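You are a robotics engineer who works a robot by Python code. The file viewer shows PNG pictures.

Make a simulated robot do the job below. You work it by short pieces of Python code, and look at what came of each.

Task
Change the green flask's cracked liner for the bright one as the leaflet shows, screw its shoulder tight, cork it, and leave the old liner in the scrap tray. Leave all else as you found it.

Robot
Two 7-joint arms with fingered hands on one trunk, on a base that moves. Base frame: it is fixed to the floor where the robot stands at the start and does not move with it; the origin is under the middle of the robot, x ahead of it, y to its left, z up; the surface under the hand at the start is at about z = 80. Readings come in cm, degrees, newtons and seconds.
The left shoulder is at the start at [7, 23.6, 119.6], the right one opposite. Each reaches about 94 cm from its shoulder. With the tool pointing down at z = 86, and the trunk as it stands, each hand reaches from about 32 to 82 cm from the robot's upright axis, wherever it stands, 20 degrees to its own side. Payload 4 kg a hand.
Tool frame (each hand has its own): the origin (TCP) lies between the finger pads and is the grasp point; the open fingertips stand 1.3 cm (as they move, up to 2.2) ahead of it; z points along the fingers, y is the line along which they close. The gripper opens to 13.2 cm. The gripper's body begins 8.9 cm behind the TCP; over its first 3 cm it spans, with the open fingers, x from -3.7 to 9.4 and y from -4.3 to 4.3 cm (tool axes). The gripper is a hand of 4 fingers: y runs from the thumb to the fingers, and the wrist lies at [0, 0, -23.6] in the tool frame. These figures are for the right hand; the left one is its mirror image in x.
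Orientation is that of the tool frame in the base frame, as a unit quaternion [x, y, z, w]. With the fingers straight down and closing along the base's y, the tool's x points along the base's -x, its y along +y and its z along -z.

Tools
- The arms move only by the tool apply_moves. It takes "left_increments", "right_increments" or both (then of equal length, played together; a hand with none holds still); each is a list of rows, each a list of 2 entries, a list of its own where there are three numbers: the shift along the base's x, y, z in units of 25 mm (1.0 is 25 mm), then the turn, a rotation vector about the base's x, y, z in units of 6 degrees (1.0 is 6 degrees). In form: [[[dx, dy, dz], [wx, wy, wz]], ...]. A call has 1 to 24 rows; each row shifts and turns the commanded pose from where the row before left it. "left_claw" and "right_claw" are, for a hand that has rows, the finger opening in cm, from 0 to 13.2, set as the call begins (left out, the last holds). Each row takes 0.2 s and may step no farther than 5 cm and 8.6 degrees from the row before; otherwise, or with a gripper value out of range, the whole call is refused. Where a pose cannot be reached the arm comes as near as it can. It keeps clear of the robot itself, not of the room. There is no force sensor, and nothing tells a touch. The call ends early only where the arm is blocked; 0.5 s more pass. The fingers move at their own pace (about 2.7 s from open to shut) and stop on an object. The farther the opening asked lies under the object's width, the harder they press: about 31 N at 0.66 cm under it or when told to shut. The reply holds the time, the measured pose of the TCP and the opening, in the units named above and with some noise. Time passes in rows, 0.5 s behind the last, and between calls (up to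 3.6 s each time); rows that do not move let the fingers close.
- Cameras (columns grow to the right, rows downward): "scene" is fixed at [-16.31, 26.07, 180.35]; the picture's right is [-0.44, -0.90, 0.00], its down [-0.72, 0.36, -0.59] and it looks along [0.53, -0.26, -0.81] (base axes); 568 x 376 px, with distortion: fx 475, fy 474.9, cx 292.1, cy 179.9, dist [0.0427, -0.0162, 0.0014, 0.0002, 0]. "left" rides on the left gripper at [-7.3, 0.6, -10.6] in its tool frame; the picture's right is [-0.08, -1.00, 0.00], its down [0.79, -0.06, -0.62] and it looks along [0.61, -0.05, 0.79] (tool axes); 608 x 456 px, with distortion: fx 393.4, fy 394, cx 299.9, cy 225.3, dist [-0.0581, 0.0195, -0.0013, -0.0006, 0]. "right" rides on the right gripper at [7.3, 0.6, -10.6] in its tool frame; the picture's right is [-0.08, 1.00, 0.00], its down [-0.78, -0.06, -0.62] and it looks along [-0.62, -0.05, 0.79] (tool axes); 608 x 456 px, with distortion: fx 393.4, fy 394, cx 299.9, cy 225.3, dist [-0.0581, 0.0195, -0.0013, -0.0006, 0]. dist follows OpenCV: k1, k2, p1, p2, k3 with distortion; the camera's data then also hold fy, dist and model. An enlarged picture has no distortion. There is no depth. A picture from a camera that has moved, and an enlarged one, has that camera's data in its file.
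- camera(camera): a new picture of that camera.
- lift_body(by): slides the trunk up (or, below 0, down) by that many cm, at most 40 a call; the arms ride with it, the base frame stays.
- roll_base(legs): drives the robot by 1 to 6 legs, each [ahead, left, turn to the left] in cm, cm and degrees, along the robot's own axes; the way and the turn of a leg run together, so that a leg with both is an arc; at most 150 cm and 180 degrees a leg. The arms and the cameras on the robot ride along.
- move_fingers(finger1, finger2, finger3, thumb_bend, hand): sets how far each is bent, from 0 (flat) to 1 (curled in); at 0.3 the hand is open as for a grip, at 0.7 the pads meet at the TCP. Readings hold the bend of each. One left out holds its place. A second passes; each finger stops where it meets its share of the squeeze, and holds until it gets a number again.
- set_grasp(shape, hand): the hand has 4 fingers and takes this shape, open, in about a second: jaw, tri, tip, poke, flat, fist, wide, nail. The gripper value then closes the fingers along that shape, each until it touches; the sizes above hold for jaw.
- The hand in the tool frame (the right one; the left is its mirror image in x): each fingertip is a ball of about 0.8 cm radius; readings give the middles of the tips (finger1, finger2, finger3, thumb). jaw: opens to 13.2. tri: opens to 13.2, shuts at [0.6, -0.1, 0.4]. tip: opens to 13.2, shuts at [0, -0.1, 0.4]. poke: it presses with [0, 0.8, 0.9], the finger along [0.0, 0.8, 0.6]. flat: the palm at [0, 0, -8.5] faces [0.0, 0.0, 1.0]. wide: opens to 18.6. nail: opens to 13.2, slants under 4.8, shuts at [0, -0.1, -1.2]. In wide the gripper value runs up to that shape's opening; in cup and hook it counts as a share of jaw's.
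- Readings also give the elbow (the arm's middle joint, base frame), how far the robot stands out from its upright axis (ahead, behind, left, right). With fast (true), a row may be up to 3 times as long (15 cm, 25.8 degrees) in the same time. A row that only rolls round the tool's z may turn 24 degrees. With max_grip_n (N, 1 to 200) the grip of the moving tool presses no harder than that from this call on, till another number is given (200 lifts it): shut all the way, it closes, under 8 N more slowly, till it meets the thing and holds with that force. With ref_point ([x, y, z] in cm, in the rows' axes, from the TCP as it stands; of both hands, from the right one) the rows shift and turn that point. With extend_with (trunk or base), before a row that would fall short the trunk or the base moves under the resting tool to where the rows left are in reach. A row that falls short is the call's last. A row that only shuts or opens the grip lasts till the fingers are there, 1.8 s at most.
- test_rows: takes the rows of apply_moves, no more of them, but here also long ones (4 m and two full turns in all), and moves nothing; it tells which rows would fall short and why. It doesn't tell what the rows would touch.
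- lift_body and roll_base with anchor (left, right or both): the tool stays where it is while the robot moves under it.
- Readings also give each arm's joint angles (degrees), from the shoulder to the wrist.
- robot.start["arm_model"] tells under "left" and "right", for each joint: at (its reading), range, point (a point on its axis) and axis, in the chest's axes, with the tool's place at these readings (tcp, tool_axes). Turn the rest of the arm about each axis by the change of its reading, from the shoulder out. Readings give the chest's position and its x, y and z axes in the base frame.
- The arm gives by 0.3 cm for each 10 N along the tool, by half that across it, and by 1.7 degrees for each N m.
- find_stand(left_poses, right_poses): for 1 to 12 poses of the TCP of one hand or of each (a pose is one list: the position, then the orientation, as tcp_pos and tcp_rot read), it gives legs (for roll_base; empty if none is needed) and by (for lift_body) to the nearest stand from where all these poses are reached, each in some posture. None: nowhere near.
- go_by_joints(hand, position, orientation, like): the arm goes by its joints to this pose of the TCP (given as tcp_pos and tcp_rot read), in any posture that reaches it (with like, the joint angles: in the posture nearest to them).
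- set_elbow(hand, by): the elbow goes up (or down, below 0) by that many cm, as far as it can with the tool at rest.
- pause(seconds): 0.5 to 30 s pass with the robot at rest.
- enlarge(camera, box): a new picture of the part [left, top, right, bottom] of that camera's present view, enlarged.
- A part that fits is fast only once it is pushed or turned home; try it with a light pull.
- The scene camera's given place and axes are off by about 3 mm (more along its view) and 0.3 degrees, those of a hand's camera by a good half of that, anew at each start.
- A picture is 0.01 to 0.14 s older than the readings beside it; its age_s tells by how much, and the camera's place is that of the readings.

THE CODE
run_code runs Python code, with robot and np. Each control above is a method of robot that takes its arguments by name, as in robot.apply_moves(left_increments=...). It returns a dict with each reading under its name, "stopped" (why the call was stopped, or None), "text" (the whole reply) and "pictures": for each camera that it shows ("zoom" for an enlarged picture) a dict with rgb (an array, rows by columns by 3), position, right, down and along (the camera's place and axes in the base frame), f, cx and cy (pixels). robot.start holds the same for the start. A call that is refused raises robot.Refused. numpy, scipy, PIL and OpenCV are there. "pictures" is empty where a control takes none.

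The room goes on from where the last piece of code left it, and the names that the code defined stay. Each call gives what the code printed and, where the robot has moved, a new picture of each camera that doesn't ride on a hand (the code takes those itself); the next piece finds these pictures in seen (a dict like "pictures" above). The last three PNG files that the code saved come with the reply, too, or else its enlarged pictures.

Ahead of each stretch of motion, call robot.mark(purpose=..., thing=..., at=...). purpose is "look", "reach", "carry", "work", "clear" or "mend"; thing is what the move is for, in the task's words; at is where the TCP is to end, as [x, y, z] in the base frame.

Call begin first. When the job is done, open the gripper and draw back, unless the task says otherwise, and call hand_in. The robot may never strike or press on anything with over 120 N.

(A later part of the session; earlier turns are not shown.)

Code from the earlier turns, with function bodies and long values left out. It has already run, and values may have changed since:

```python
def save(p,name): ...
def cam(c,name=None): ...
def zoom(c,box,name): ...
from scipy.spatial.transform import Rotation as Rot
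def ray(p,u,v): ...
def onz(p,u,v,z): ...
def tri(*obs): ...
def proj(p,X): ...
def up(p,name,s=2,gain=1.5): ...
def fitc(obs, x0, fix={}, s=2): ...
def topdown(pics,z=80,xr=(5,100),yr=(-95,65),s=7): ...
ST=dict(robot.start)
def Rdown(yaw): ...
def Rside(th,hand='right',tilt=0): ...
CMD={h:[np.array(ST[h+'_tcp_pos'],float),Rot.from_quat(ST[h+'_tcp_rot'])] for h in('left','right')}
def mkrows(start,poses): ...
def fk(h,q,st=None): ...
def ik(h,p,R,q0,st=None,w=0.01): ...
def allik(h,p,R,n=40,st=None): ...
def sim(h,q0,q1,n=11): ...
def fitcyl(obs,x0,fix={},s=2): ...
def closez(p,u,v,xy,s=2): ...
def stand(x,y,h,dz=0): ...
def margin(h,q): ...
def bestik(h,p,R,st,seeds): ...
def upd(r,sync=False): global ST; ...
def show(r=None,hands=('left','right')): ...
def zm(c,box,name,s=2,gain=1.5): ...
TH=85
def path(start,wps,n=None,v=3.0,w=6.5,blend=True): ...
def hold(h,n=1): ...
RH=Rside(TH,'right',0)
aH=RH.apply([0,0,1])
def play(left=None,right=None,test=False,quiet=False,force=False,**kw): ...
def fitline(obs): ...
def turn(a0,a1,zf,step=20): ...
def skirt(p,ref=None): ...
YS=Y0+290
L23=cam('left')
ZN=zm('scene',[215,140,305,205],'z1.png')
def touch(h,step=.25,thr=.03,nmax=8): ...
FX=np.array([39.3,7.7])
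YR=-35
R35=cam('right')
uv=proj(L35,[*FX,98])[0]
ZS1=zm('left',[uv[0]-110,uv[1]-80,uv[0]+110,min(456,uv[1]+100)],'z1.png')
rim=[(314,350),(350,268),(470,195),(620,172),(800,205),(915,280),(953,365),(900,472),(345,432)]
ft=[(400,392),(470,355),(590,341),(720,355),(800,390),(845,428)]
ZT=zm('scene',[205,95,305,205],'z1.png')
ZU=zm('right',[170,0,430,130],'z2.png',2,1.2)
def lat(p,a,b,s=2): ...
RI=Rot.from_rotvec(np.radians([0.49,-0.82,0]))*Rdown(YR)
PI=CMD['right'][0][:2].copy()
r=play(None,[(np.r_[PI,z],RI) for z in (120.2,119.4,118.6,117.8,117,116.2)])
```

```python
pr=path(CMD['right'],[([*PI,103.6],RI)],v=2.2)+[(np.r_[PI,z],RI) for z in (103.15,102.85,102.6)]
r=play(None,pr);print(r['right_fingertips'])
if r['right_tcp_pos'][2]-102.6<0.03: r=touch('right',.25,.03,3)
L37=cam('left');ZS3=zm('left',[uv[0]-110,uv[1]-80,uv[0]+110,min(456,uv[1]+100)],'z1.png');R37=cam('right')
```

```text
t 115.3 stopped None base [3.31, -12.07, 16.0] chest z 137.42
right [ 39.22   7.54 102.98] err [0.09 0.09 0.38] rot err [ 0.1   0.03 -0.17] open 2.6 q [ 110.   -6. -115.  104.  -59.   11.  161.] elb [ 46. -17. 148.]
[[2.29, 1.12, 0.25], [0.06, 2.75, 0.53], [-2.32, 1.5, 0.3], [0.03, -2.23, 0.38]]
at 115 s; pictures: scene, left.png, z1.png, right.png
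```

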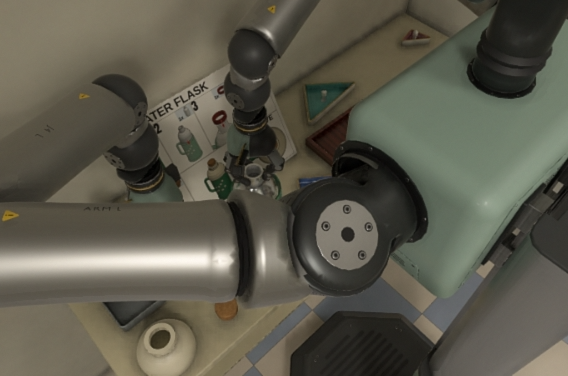

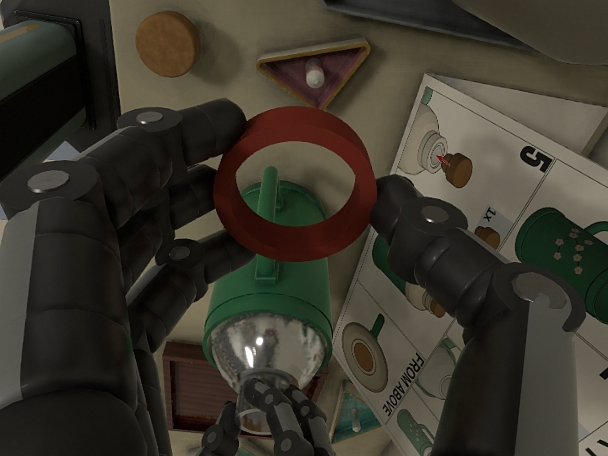

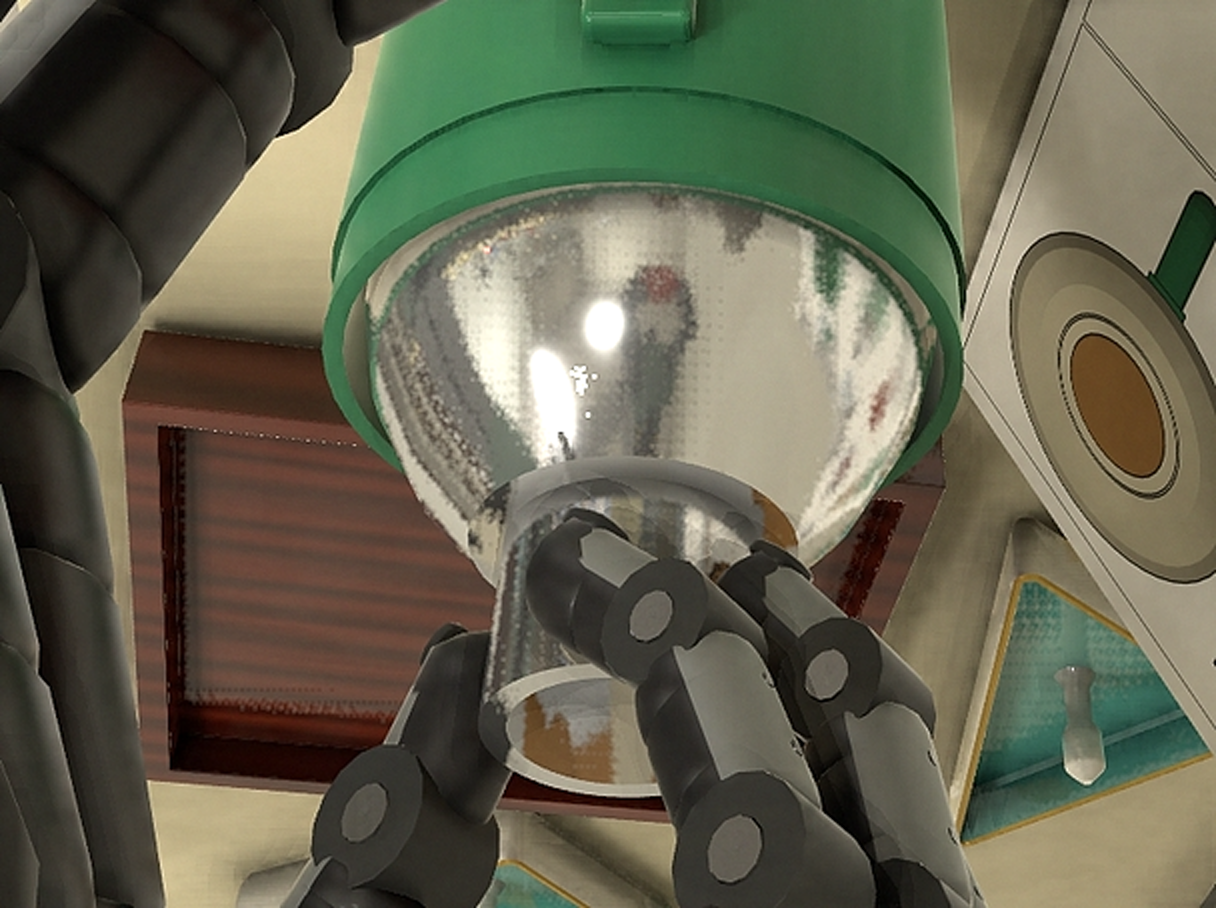

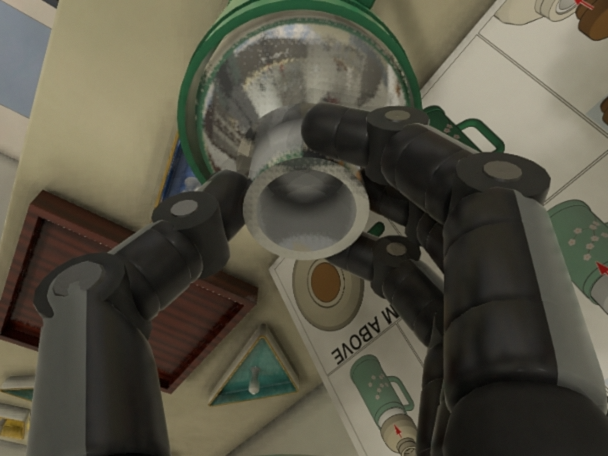

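```python
robot.mark(purpose='clear',thing='bright liner',at=[*PI,107])
play(None,[(np.r_[PI,102.95],RI)],quiet=True)
r=play(None,hold('right'),right_claw=13.2,max_grip_n=200,quiet=True);print(r['right_opening']);assert r['right_opening']>7
R38=cam('right')
FX=np.array([39.42,7.8]);PH=np.r_[FX-[0.08,0.15],90.5]-0.3*aH
wps=[([*PI,107],RI),([38.6,-5,107.5],Rdown(-72)*Rot.from_euler('y',22,degrees=True)),([38,-9,98],Rside(TH,'right',25)),(PH-7*aH+[0,0,.5],RH),(PH,RH)]
pr=path(CMD['right'],wps,v=3.6,w=7.6);print(len(pr))
pl=hold('left',5)+path(CMD['left'],[([37,17,108],Rdown(180)),([*FX,108],Rdown(YS))],n=len(pr)-5)
play(pl,pr,test=True)
```

```text
13.17
21
right hand would fall short: row 6, 7, 8 (row 6: joint 5, 7 at its end (1 is at the shoulder); short by 0.5 cm and 2.0 degrees; another posture of the arm reaches the last pose; with extend_with the robot looks for a place from which the rows are in reach)
at 118 s; pictures: scene, right.png
```

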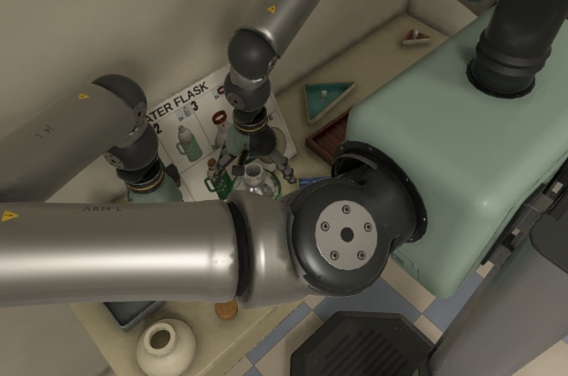

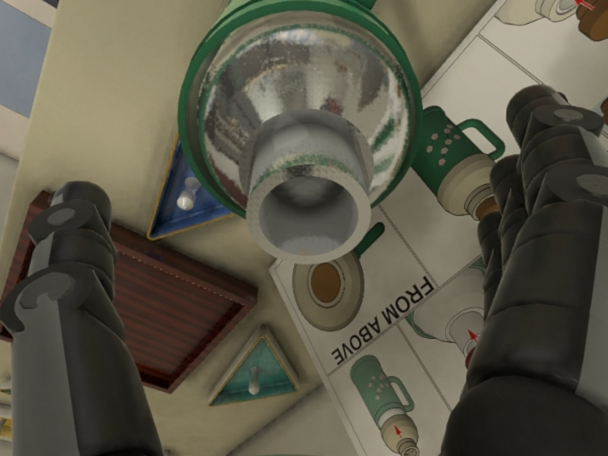

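```python
ax=np.cross(aH,[0,0,1.])
def Rp(pitch,yaw): return Rot.from_rotvec(ax*np.radians(pitch))*Rdown(yaw)
print(np.degrees((Rp(90,-95)*RH.inv()).magnitude()))
for y1,y2,p1 in((-40,-70,[38.6,-4,107.5]),(-35,-55,[39,-4,107.5]),(-35,-60,[40,-6,107])):
    wps=[([*PI,106.5],RI),(p1,Rp(28,y1)),([38.3,-8,97.5],Rp(65,y2)),(PH-7.5*aH+[0,0,.5],RH),(PH,RH)]
    pr=path(CMD['right'],wps,v=3.6,w=7.6);print(len(pr))
    pl=hold('left',5)+path(CMD['left'],[([37,17,108],Rdown(180)),([*FX,108],Rdown(YS))],n=len(pr)-5)
    if play(pl,pr,test=True):break
# fingertip clearance to the flask on this way
def clear(pr):
    m=99
    for p,R in pr[2:-4]:
        for t in ([2.3,7.4,.5],[-2.3,7.4,.5],[0,-7.6,.4],[0,0,-8.5],[9,0,-10]):
            X=p+R.apply(t);rr=np.hypot(*(X[:2]-FX))
            m=min(m,np.hypot(max(rr-5.5,0),max(X[2]-98,0)),np.hypot(max(rr-2.6,0),max(X[2]-103.6,0)))
    return m-.8
print(clear(pr))
```

```text
1.6526646913637573e-14
20
every row is in reach
3.3464022010846186
at 118 s; pictures: scene
```

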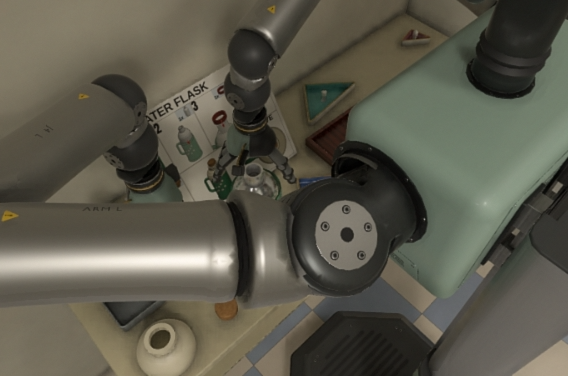

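```python
robot.mark(purpose='carry',thing='ring',at=[*FX,108])
r=play(pl,pr);print(r['left_fingertips'])
L39=cam('left');R39=cam('right');up(R39,'right.png',1,1.2);ZV=zm('left',[180,20,420,280],'z1.png')
```

```text
Traceback (most recent call last):
  File "code67", line 3, in <module>
    r=play(pl,pr);print(r['left_fingertips'])
  File "code25", line 14, in play
    r=upd(robot.apply_moves(**a,**(kw if i==0 else {})))
          ~~~~~~~~~~~~~~~~~^^^^^^^^^^^^^^^^^^^^^^^^^^^^
Refused: row 8 steps farther than a row can; nothing moved
at 118 s; pictures: scene
```

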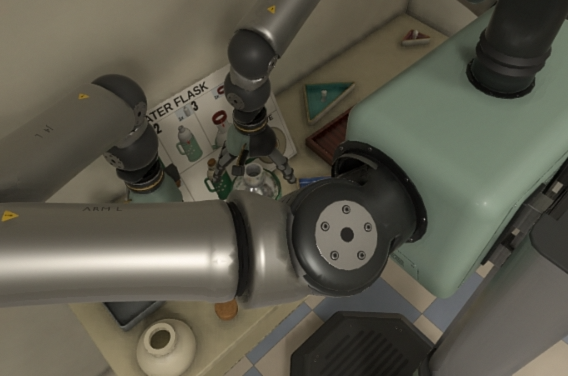

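```python
pl=hold('left',4)+path(CMD['left'],[([37,17,108],Rdown(180)),([*FX,108],Rdown(YS))],n=17)
print(max(np.linalg.norm(x[1])*6 for x in mkrows(CMD['left'],pl)),max(np.linalg.norm(x[1])*6 for x in mkrows(CMD['right'],pr)))
r=play(pl,pr);print(r['left_fingertips'])
L39=cam('left');R39=cam('right');up(R39,'right.png',1,1.2);ZV=zm('left',[180,20,420,280],'z1.png')
```

```text
7.987012987012999 7.272045420243988
t 123.8 stopped None base [3.31, -12.07, 16.0] chest z 137.63
left [ 39.24   7.81 107.9 ] err [-0.18  0.01 -0.1 ] rot err [-0.15  0.05 -0.23] open 4.2 q [ 111.   25. -110.  126.  -70.    9.  137.] elb [ 29.  33. 148.]
right [39.23  7.38 90.56] err [-0.08  0.03  0.06] rot err [ 0.    0.   -0.16] open 13.17 q [  36.   33. -109.   89.   38.   20.  134.] elb [ 38. -43. 112.]
[[-2.29, 2.54, 0.47], [-0.05, 3.25, 0.5], [2.35, 2.22, 0.34], [0.01, -3.02, 0.27]]
at 124 s; pictures: scene, left.png, right.png, z1.png
```

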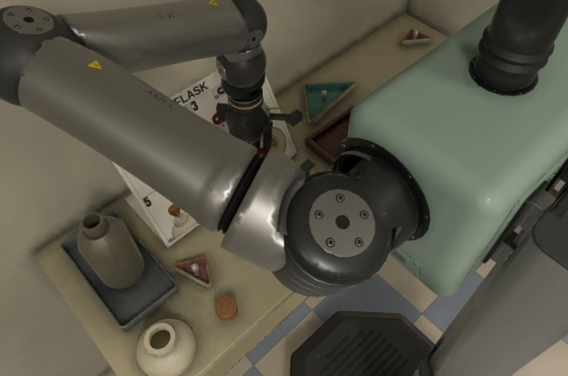

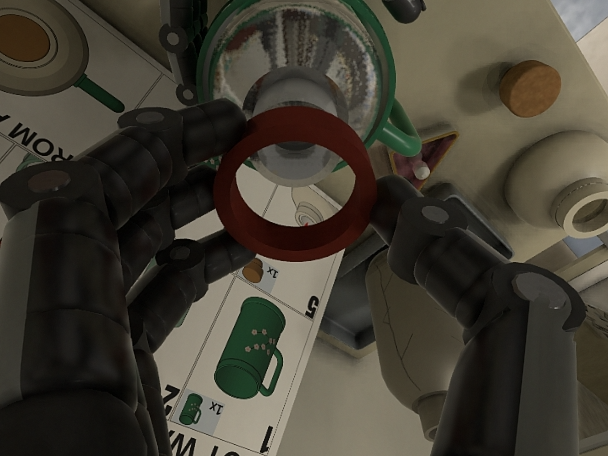

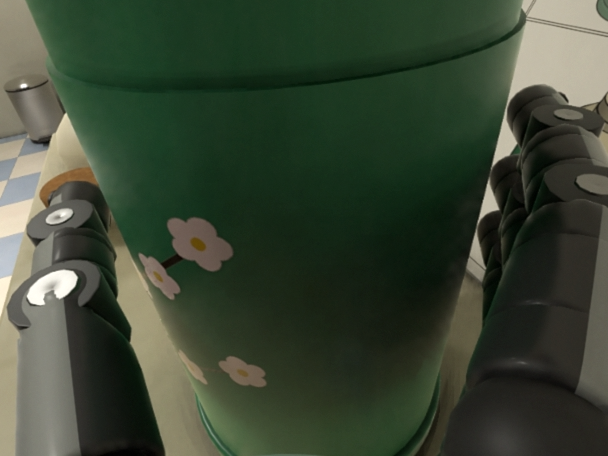

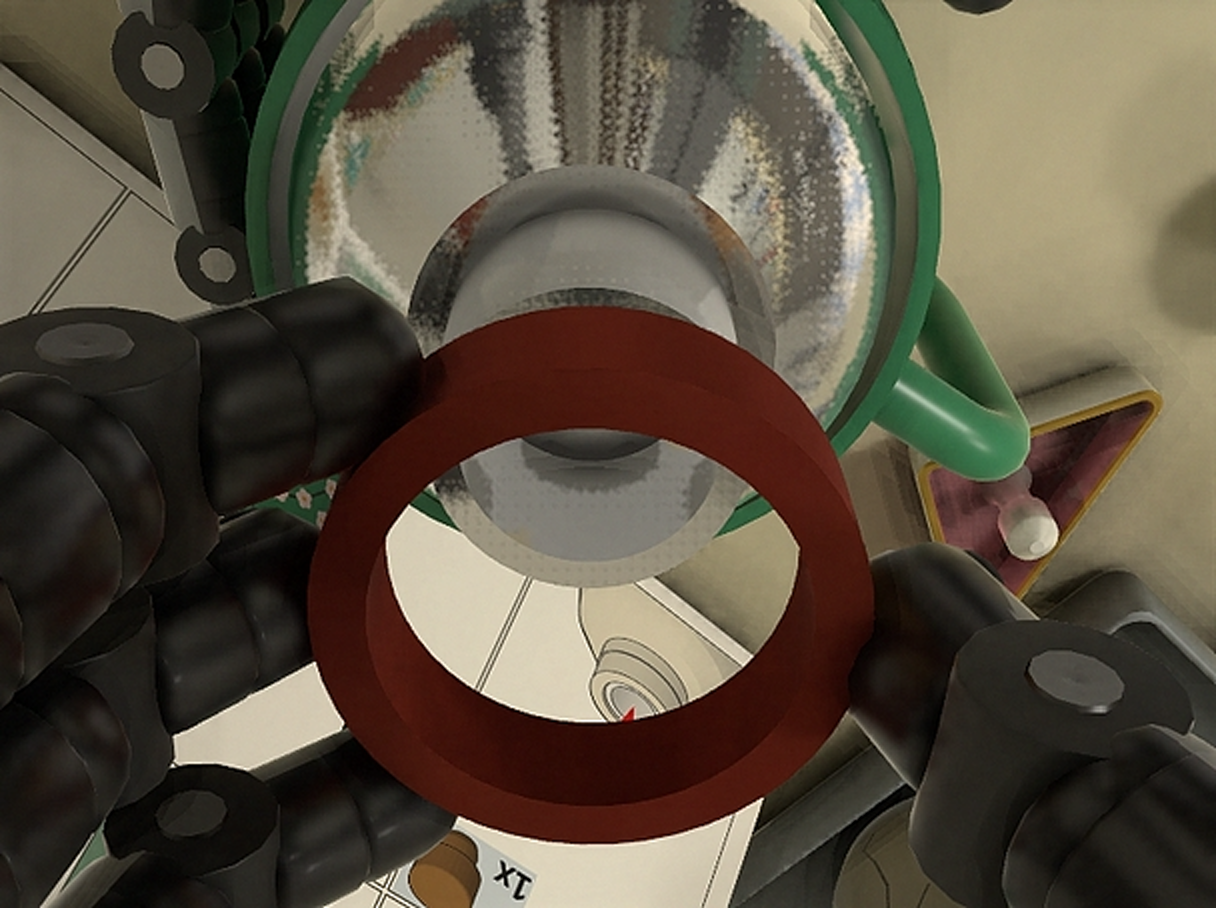

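```python
robot.mark(purpose='reach',thing='green flask',at=PH.tolist())
r=play(None,hold('right'),right_claw=8.5);print(r['right_fingertips'])
R40=cam('right');ZW=zm('left',[200,50,400,270],'z1.png',2,2.0)
```

```text
t 125.3 stopped None base [3.31, -12.08, 16.0] chest z 137.63
right [39.24  7.38 90.56] err [-0.07  0.03  0.06] rot err [ 0.    0.   -0.16] open 10.24 q [  36.   33. -109.   89.   38.   20.  134.] elb [ 38. -44. 112.]
[[2.27, 5.76, 0.47], [0.07, 5.79, 0.48], [-2.35, 5.8, 0.5], [0.02, -6.11, 0.4]]
at 125 s; pictures: scene, right.png, z1.png
```

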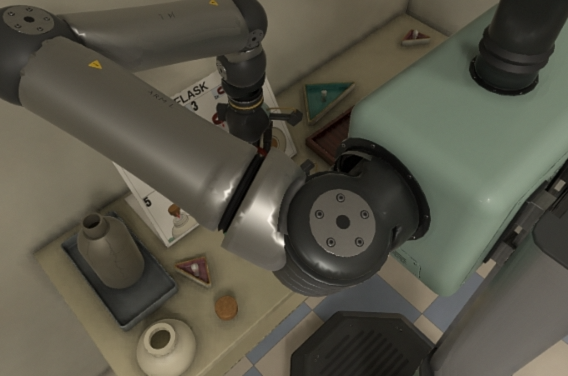

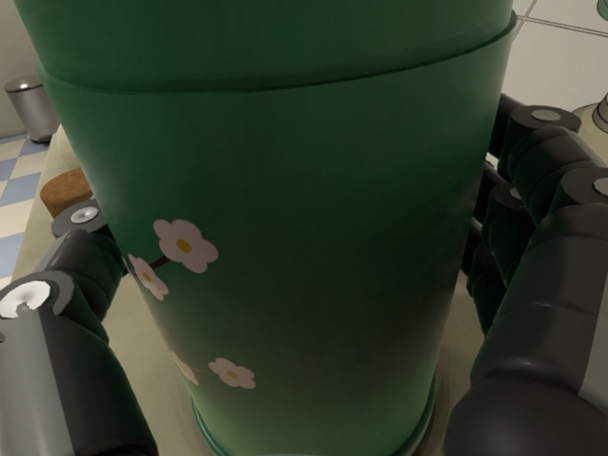

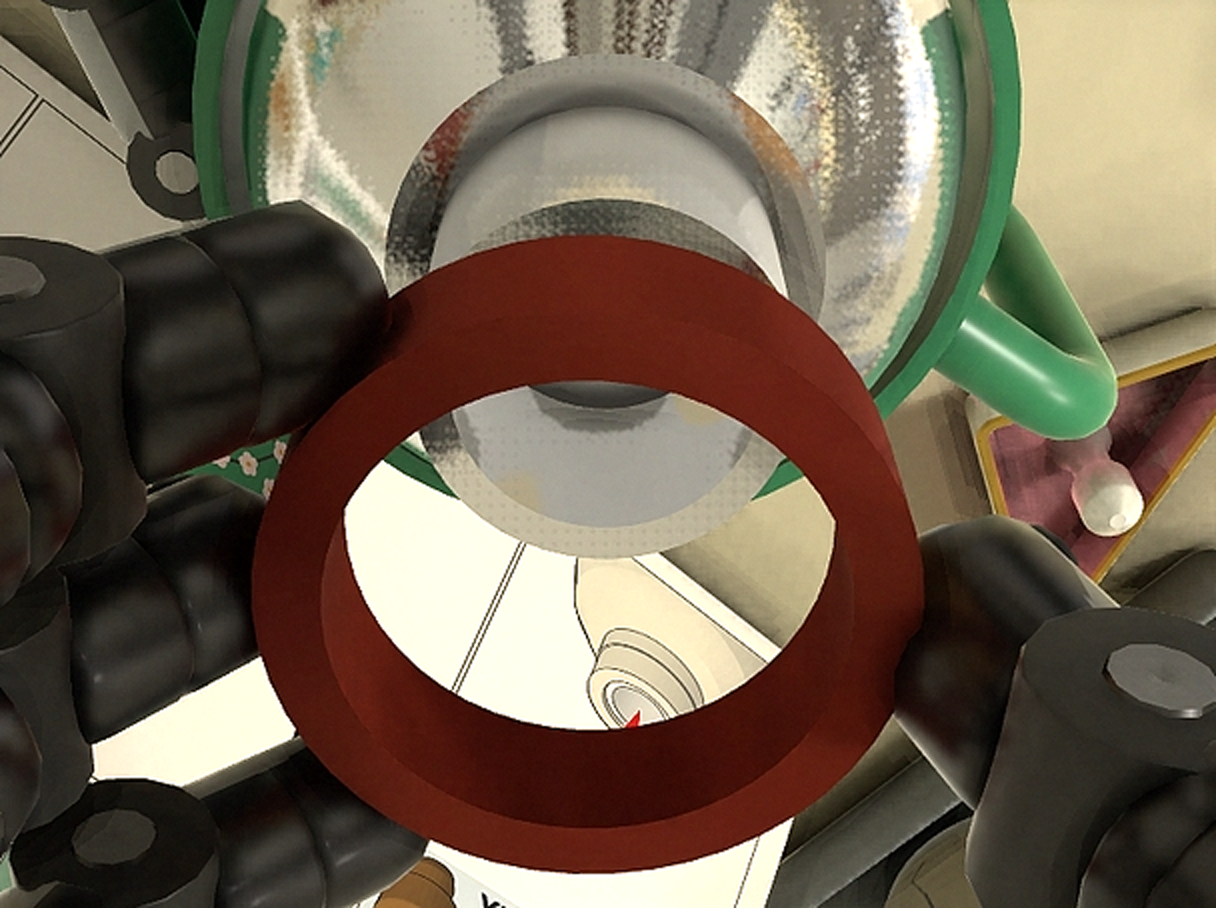

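```python
ro=[(252,600),(300,738),(420,838),(590,873),(790,818),(893,715),(922,560),(300,432)]
a=fitc([(ZW,ro)],[39.3,7.8,108,2.6],{'r':2.6});print('ring top out',a)
print('ring top in',fitc([(ZW,[(321,600),(380,755),(590,828),(790,760),(856,600),(590,381),(420,430),(760,428)])],[39.3,7.8,108,2.1],{'z':a[0][2]}))
b=fitc([(ZW,[(345,540),(380,635),(460,693),(590,730),(720,700),(790,640),(834,540)])],[39.3,7.8,106.8,2.08],{'r':2.08});print('ring bot in',b)
print('ring bot out',fitc([(ZW,[(590,236),(450,268),(730,270),(830,340)])],[39.3,7.8,106.8,2.6],{'r':2.6,'z':b[0][2]}))
nk=[(600,199),(500,228),(700,225),(440,470),(500,530),(605,558),(700,535),(770,475)]
print('neck',fitc([(ZW,nk)],[39.3,7.8,103.5,2],{'r':2.0}))
print('ledge',fitc([(ZW,[(385,255),(440,125),(600,54),(770,125),(826,270)])],[39.3,7.8,100.5,2.6],{'r':2.6}))
print('rim',fitc([(ZW,[(193,100),(205,210),(400,472),(455,497),(760,497),(900,400),(1005,215),(1022,90)])],[39.3,7.8,97.2,5.4],{'r':5.4}))
print(ZW['position'],ST['left_tcp_pos'],CMD['left'][0])
```

```text
ring top out (array([ 39.39,   7.58, 108.22,   2.6 ]), np.float64(0.017))
ring top in (array([ 39.39,   7.6 , 108.22,   2.09]), np.float64(0.026))
ring bot in (array([ 39.42,   7.63, 106.78,   2.08]), np.float64(0.024))
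ring bot out (array([ 39.42,   7.65, 106.78,   2.6 ]), np.float64(0.012))
neck (array([ 39.49,   8.03, 103.3 ,   2.  ]), np.float64(0.011))
ledge (array([ 39.54,   8.1 , 100.29,   2.6 ]), np.float64(0.001))
rim (array([39.38,  7.87, 97.26,  5.4 ]), np.float64(0.017))
[ 35.67   1.6  118.51] [39.25, 7.79, 107.9] [ 39.42   7.8  108.  ]
at 125 s; pictures: none, as the robot has not moved
```

```python
PRG=CMD['left'][0][:2]+[0.07,0.39]
robot.mark(purpose='carry',thing='ring',at=[*PRG,101.8])
r=play(path(CMD['left'],[([*PRG,104.9],Rdown(YS))],n=4));print(r['left_fingertips'])
ZX=zm('left',[205,90,385,270],'z1.png',2,2.0)
```

```text
t 126.5 stopped None base [3.31, -12.07, 16.0] chest z 137.63
left [ 39.38   8.03 104.81] err [-0.11 -0.16 -0.09] rot err [-0.15  0.05 -0.23] open 4.2 q [ 108.   25. -113.  124.  -69.    5.  136.] elb [ 30.  33. 147.]
[[-2.29, 2.54, 0.47], [-0.05, 3.25, 0.5], [2.35, 2.22, 0.34], [0.01, -3.02, 0.27]]
at 127 s; pictures: scene, z1.png
```

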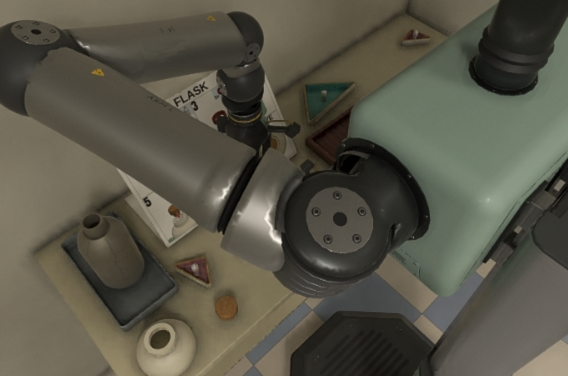

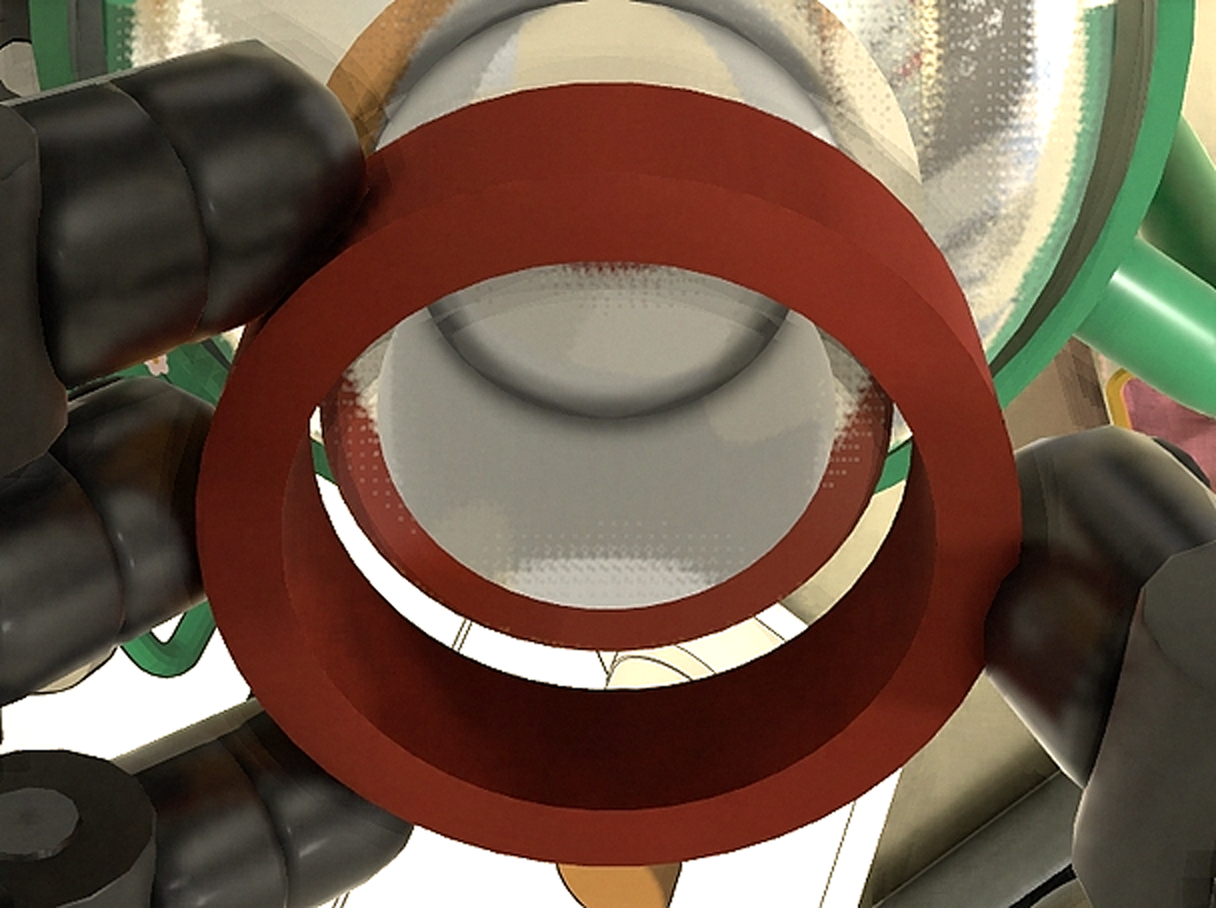

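```python
rb=[(309,425),(320,503),(400,617),(500,672),(605,689),(720,668),(807,625),(895,500),(912,440)]
nk=[(323,420),(337,487),(400,580),(470,621),(605,651),(740,620),(830,555),(875,492),(893,420)]
print(fitc([(ZX,rb)],[39.3,7.8,103.8,2.08],{'r':2.08}),fitc([(ZX,nk)],[39.3,7.8,103.3,2],{'r':2.0}))
print(fitc([(ZX,rb)],[39.3,7.8,103.8,2.08],{'z':103.69}),fitc([(ZX,nk)],[39.3,7.8,103.3,2],{'z':103.3}))
```

```text
(array([ 39.49,   8.12, 103.77,   2.08]), np.float64(0.014)) (array([ 39.45,   8.02, 103.55,   2.  ]), np.float64(0.018))
(array([ 39.52,   8.16, 103.69,   2.09]), np.float64(0.014)) (array([ 39.53,   8.14, 103.3 ,   2.04]), np.float64(0.018))
at 127 s; pictures: none, as the robot has not moved
```

```python
PRG=PRG+[-0.02,-0.05]
r=play([(np.r_[PRG,z],Rdown(YS)) for z in (104.65,104.4,104.15,103.9)]);print(r['left_fingertips'])
if r['left_tcp_pos'][2]-103.9<0.02:
    r=play([(np.r_[PRG,z],Rdown(YS)) for z in (103.4,102.8,102.3,102.0,101.8)]);print(r['left_fingertips'])
ZY=zm('left',[190,70,400,290],'z1.png',2,1.6)
```

```text
t 127.8 stopped None base [3.31, -12.07, 16.0] chest z 137.63
left [ 39.32   8.12 103.74] err [-0.15 -0.02 -0.16] rot err [-0.15  0.05 -0.23] open 4.2 q [ 106.   24. -113.  124.  -68.    3.  136.] elb [ 31.  33. 146.]
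[[-2.29, 2.54, 0.47], [-0.05, 3.25, 0.5], [2.35, 2.22, 0.34], [0.01, -3.02, 0.27]]
t 129.2 stopped None base [3.31, -12.07, 16.0] chest z 137.63
left [ 39.23   8.12 101.8 ] err [-0.24 -0.02  0.  ] rot err [-0.15  0.05 -0.23] open 4.2 q [ 104.   24. -116.  123.  -66.    1.  135.] elb [ 31.  33. 145.]
[[-2.29, 2.54, 0.47], [-0.05, 3.25, 0.5], [2.35, 2.22, 0.34], [0.01, -3.02, 0.27]]
at 129 s; pictures: scene, z1.png
```

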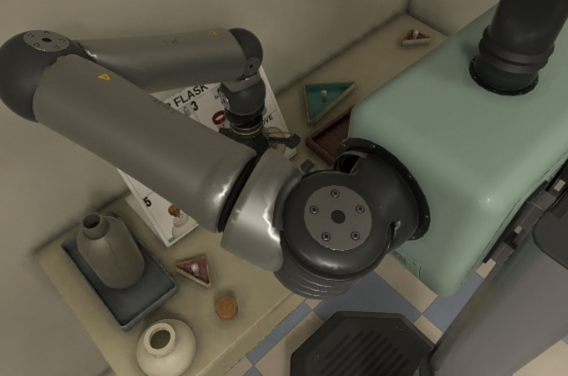

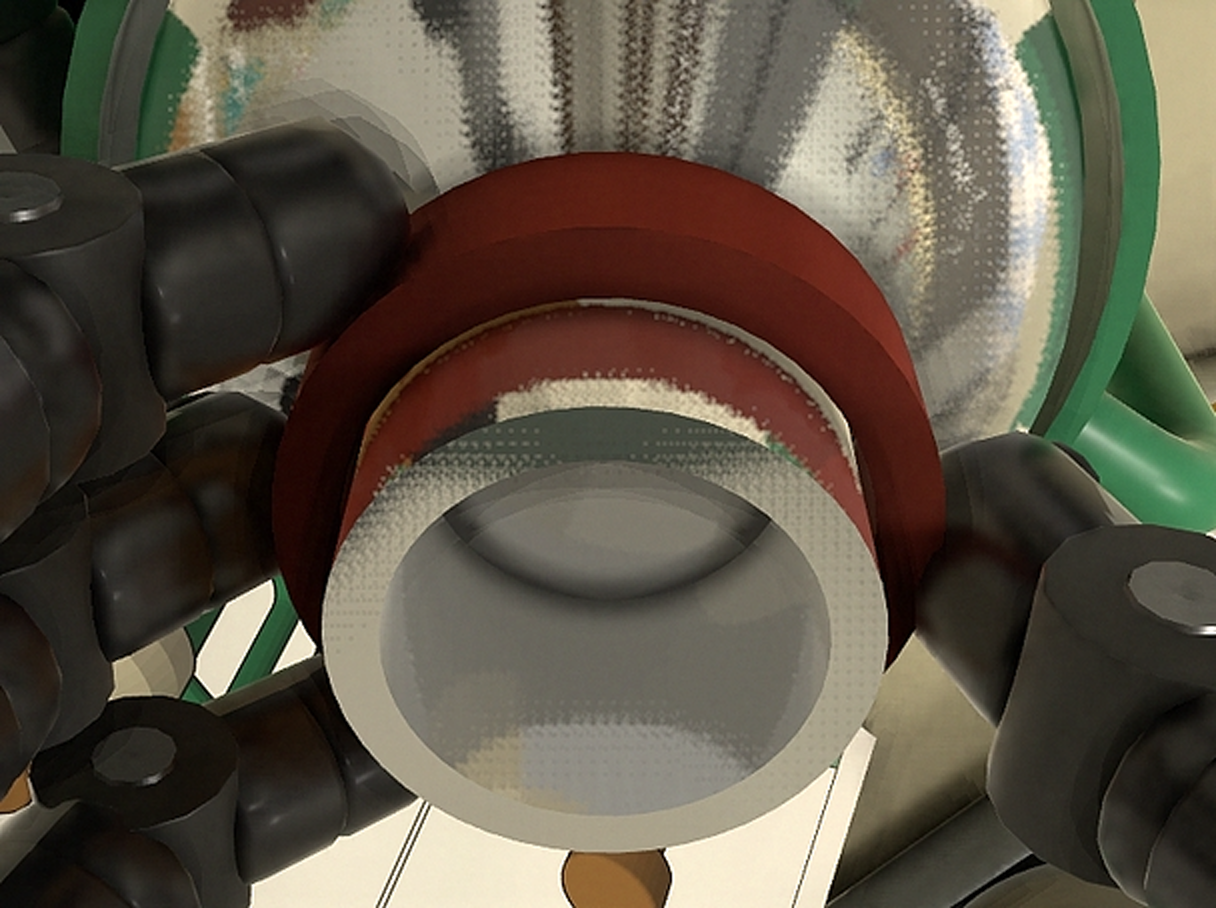

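```python
robot.mark(purpose='clear',thing='ring',at=[*PRG,107])
r=play(hold('left'),left_claw=8.2,max_grip_n=200,quiet=True);print(r['left_opening']);assert r['left_opening']>7
L41=cam('left');ZZ=zm('left',[150,0,450,290],'z1.png',2,1.6)
print('neck',fitc([(ZY,[(322,630),(605,407),(888,630),(605,852)])],[39.3,7.8,103.3,2],{'r':2.0}))
print('R38 neck',fitc([(R38,[(247,214),(309,165),(371,214),(309,264)])],[39.3,7.8,103.3,2],{'r':2.0},s=1))
print('R38 rim',fitc([(R38,[(178,112),(190,170),(243,217),(385,195),(412,160),(422,105),(400,48),(200,48)])],[39.3,7.8,97.2,5.4],{'r':5.4},s=1))
```

```text
8.22
neck (array([ 39.33,   7.94, 103.4 ,   2.  ]), np.float64(0.003))
R38 neck (array([ 39.57,   7.58, 103.36,   2.  ]), np.float64(0.001))
R38 rim (array([39.41,  7.44, 97.25,  5.4 ]), np.float64(0.038))
at 131 s; pictures: scene, left.png, z1.png
```

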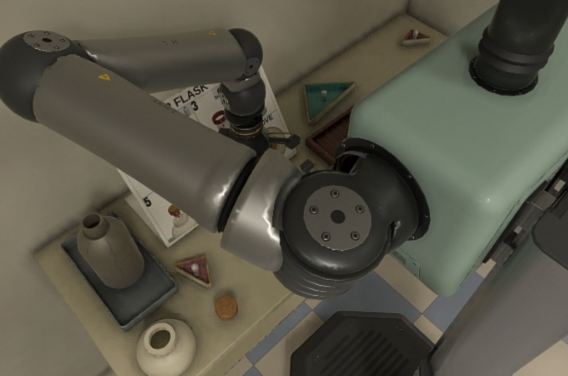

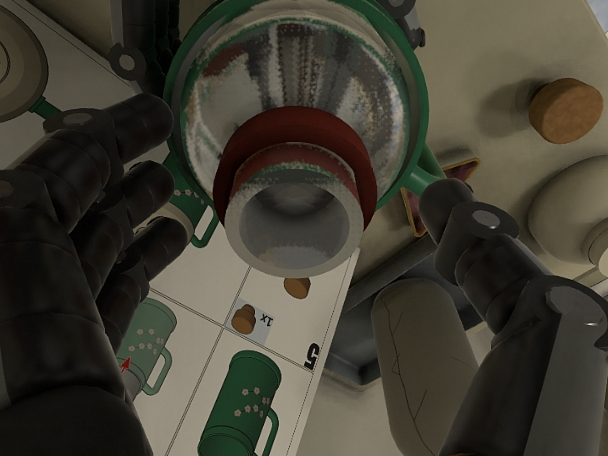

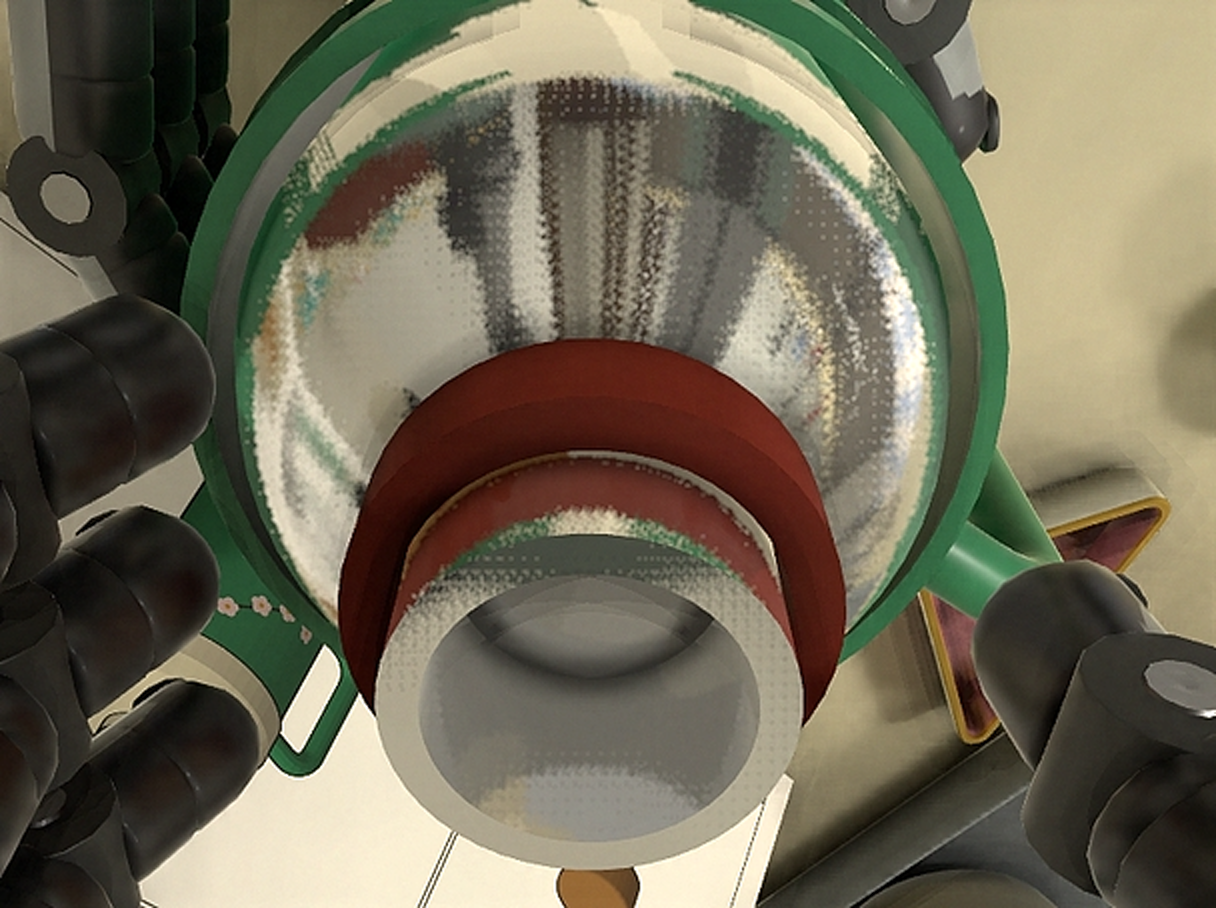

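```python
print('neck',fitc([(ZZ,[(375,705),(590,534),(804,700),(590,869)])],[39.3,7.8,103.3,2],{'r':2.0}))
print('ring',fitc([(ZZ,[(338,600),(372,710),(590,396),(846,600),(808,715),(430,452),(760,452)])],[39.3,7.8,101.9,2.6],{'r':2.6}))
RIMC=fitc([(ZZ,[(181,300),(205,478),(255,580),(338,652),(850,655),(935,570),(995,440),(1009,345),(985,215),(215,190)])],[39.3,7.8,97.2,5.4],{'r':5.4});print('rim',RIMC)
YP=245
SHG=np.array([21.9,36.55])
pl=path(CMD['left'],[([*PRG,106.5],Rdown(YS)),([35,19,107],Rdown(YS)),([28,30,99],Rdown(240)),([*SHG,93],Rdown(YP)),([*SHG,90.5],Rdown(YP))],v=3.8)
robot.mark(purpose='reach',thing='shoulder',at=[*SHG,86.9])
r=play(pl,left_claw=8.6)
L42=cam('left');up(L42,'left.png')
```

```text
neck (array([ 39.37,   8.  , 103.44,   2.  ]), np.float64(0.008))
ring (array([ 39.38,   8.04, 101.98,   2.6 ]), np.float64(0.023))
rim (array([39.31,  7.89, 97.35,  5.4 ]), np.float64(0.035))
t 134.9 stopped None base [3.31, -12.07, 16.0] chest z 137.37
left [21.72 36.63 90.48] err [-0.18  0.08 -0.02] rot err [-0.04 -0.16 -0.16] open 8.46 q [  93.   85. -128.  124.  -60.  -18.   83.] elb [ -0.  48. 136.]
at 135 s; pictures: scene, left.png
```

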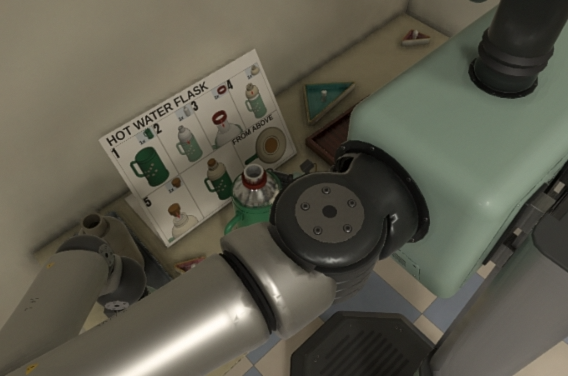

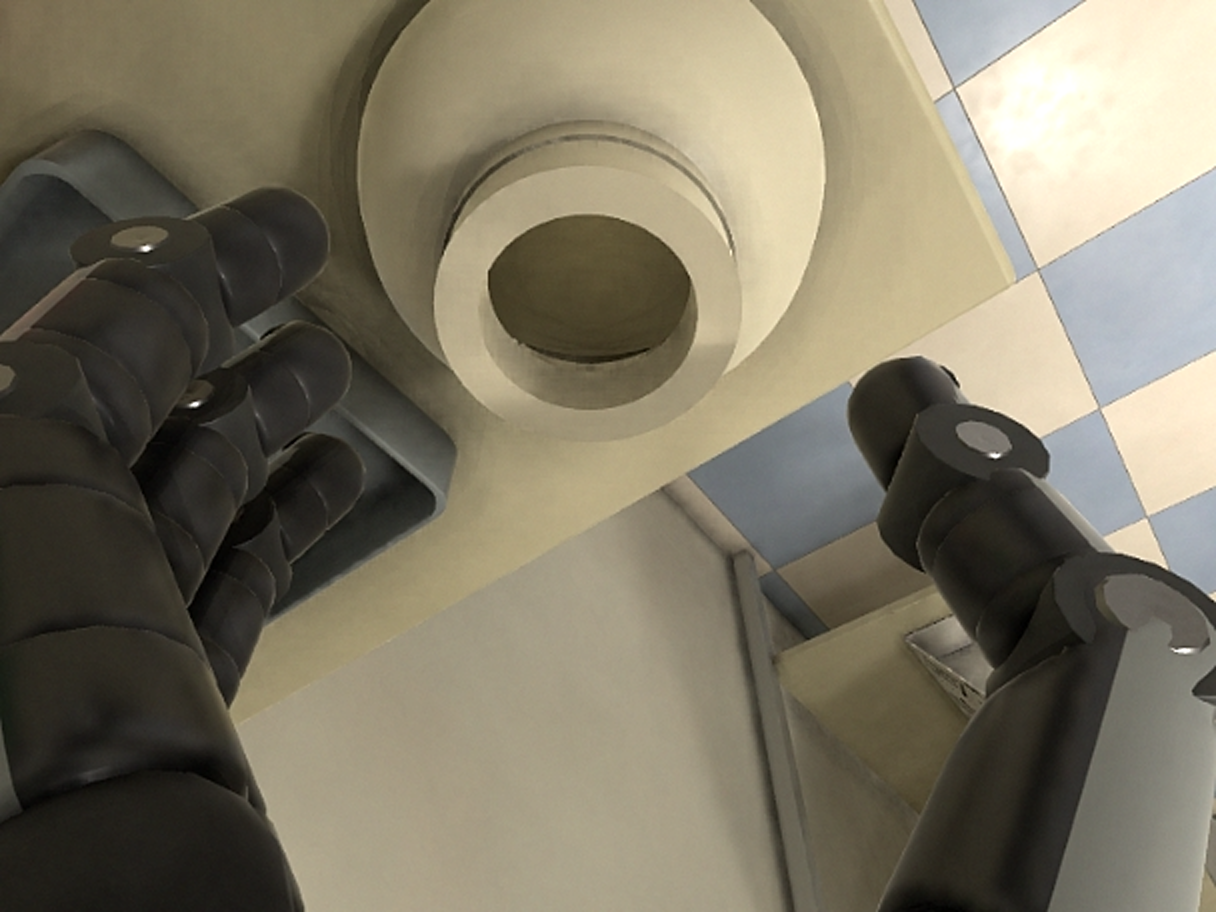

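```python
a=fitc([(L42,[(434,300),(588,166),(742,300),(588,441)])],[22,36.5,87.5,3],{'r':2.96});print(a)
SHG=a[0][:2]+[0.1,0.0]-Rdown(YP).apply([0,.1,0])[:2];print(SHG)
r=play(path(CMD['left'],[([*SHG,86.95],Rdown(YP))],n=4),left_claw=8.0,quiet=True)
r=play(hold('left'),left_claw=2.5);print(r['left_fingertips'])
L43=cam('left');SH2=np.array(r['left_tcp_pos'])
FX=np.array([39.35,7.9])
pl=path(CMD['left'],[([*SHG,92.5],Rdown(YP)),([28,29,101],Rdown(YP)),([35.5,21,112],Rdown(YP)),([*FX,112.3],Rdown(YP))],v=3.4)
P=np.array([p for p,_ in pl]);print('old liner gap',np.min(np.hypot(*(P[:,:2]-[42.9,40]).T))-4.8-5.9);print(P)
play(pl,test=True)
```

```text
(array([21.98, 36.59, 87.5 ,  2.96]), np.float64(0.006))
[21.99 36.64]
t 137.6 stopped None base [3.31, -12.07, 16.0] chest z 137.5
left [21.73 36.6  86.93] err [-0.26 -0.04 -0.02] rot err [-0.13 -0.22 -0.16] open 4.78 q [  83.   81. -124.  119.  -53.  -20.   80.] elb [  1.  48. 135.]
[[-2.3, 2.77, 0.5], [0.03, 3.51, 0.47], [2.28, 2.47, 0.42], [0.01, -3.47, 0.26]]
old liner gap 7.701091673471074
[[ 21.99  36.64  88.19]
 [ 22.08  36.52  90.6 ]
 [ 22.74  35.69  93.21]
 [ 24.02  34.06  95.36]
 [ 25.46  32.23  97.4 ]
 [ 26.9   30.41  99.44]
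 [ 28.36  28.67 101.54]
 [ 29.84  27.03 103.7 ]
 [ 31.34  25.44 105.9 ]
 [ 32.83  23.85 108.09]
 [ 34.31  22.22 110.23]
 [ 35.58  20.12 111.63]
 [ 36.56  17.4  112.08]
 [ 37.43  14.43 112.15]
 [ 38.3   11.46 112.22]
 [ 39.     9.09 112.27]
 [ 39.35   7.9  112.3 ]]
every row is in reach
at 138 s; pictures: scene, left.png
```

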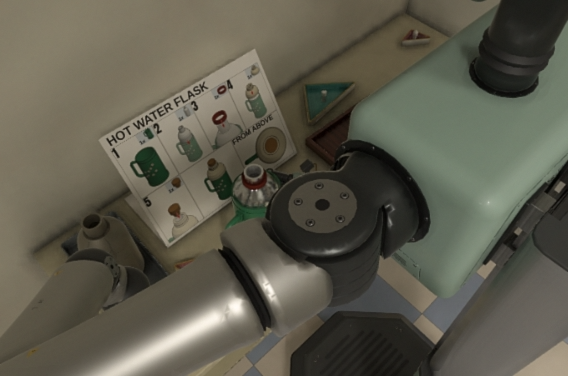

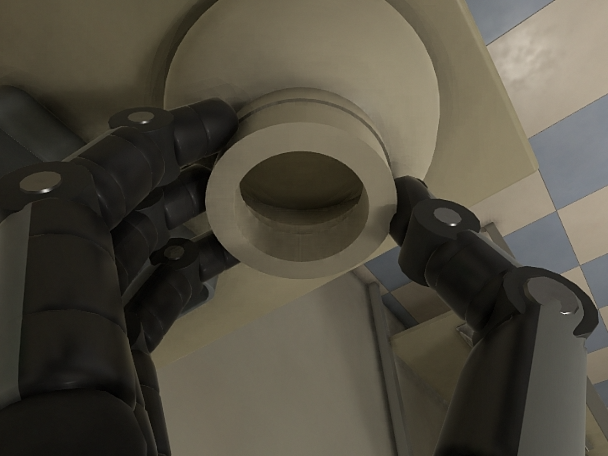

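```python
robot.mark(purpose='carry',thing='shoulder',at=[*FX,104])
r=play(pl);print(r['left_fingertips'])
L44=cam('left');up(L44,'left.png');up(L23,'z1.png')
```

```text
t 142.2 stopped None base [3.31, -12.07, 16.0] chest z 137.62
left [ 39.17   7.83 112.07] err [-0.18 -0.07 -0.23] rot err [-0.04 -0.16 -0.16] open 4.6 q [ 119.   26. -111.  127.  -68.   16.  149.] elb [ 28.  33. 152.]
[[-2.3, 2.77, 0.5], [0.03, 3.42, 0.48], [2.29, 2.39, 0.38], [0.0, -3.37, 0.31]]
at 142 s; pictures: scene, left.png, z1.png
```

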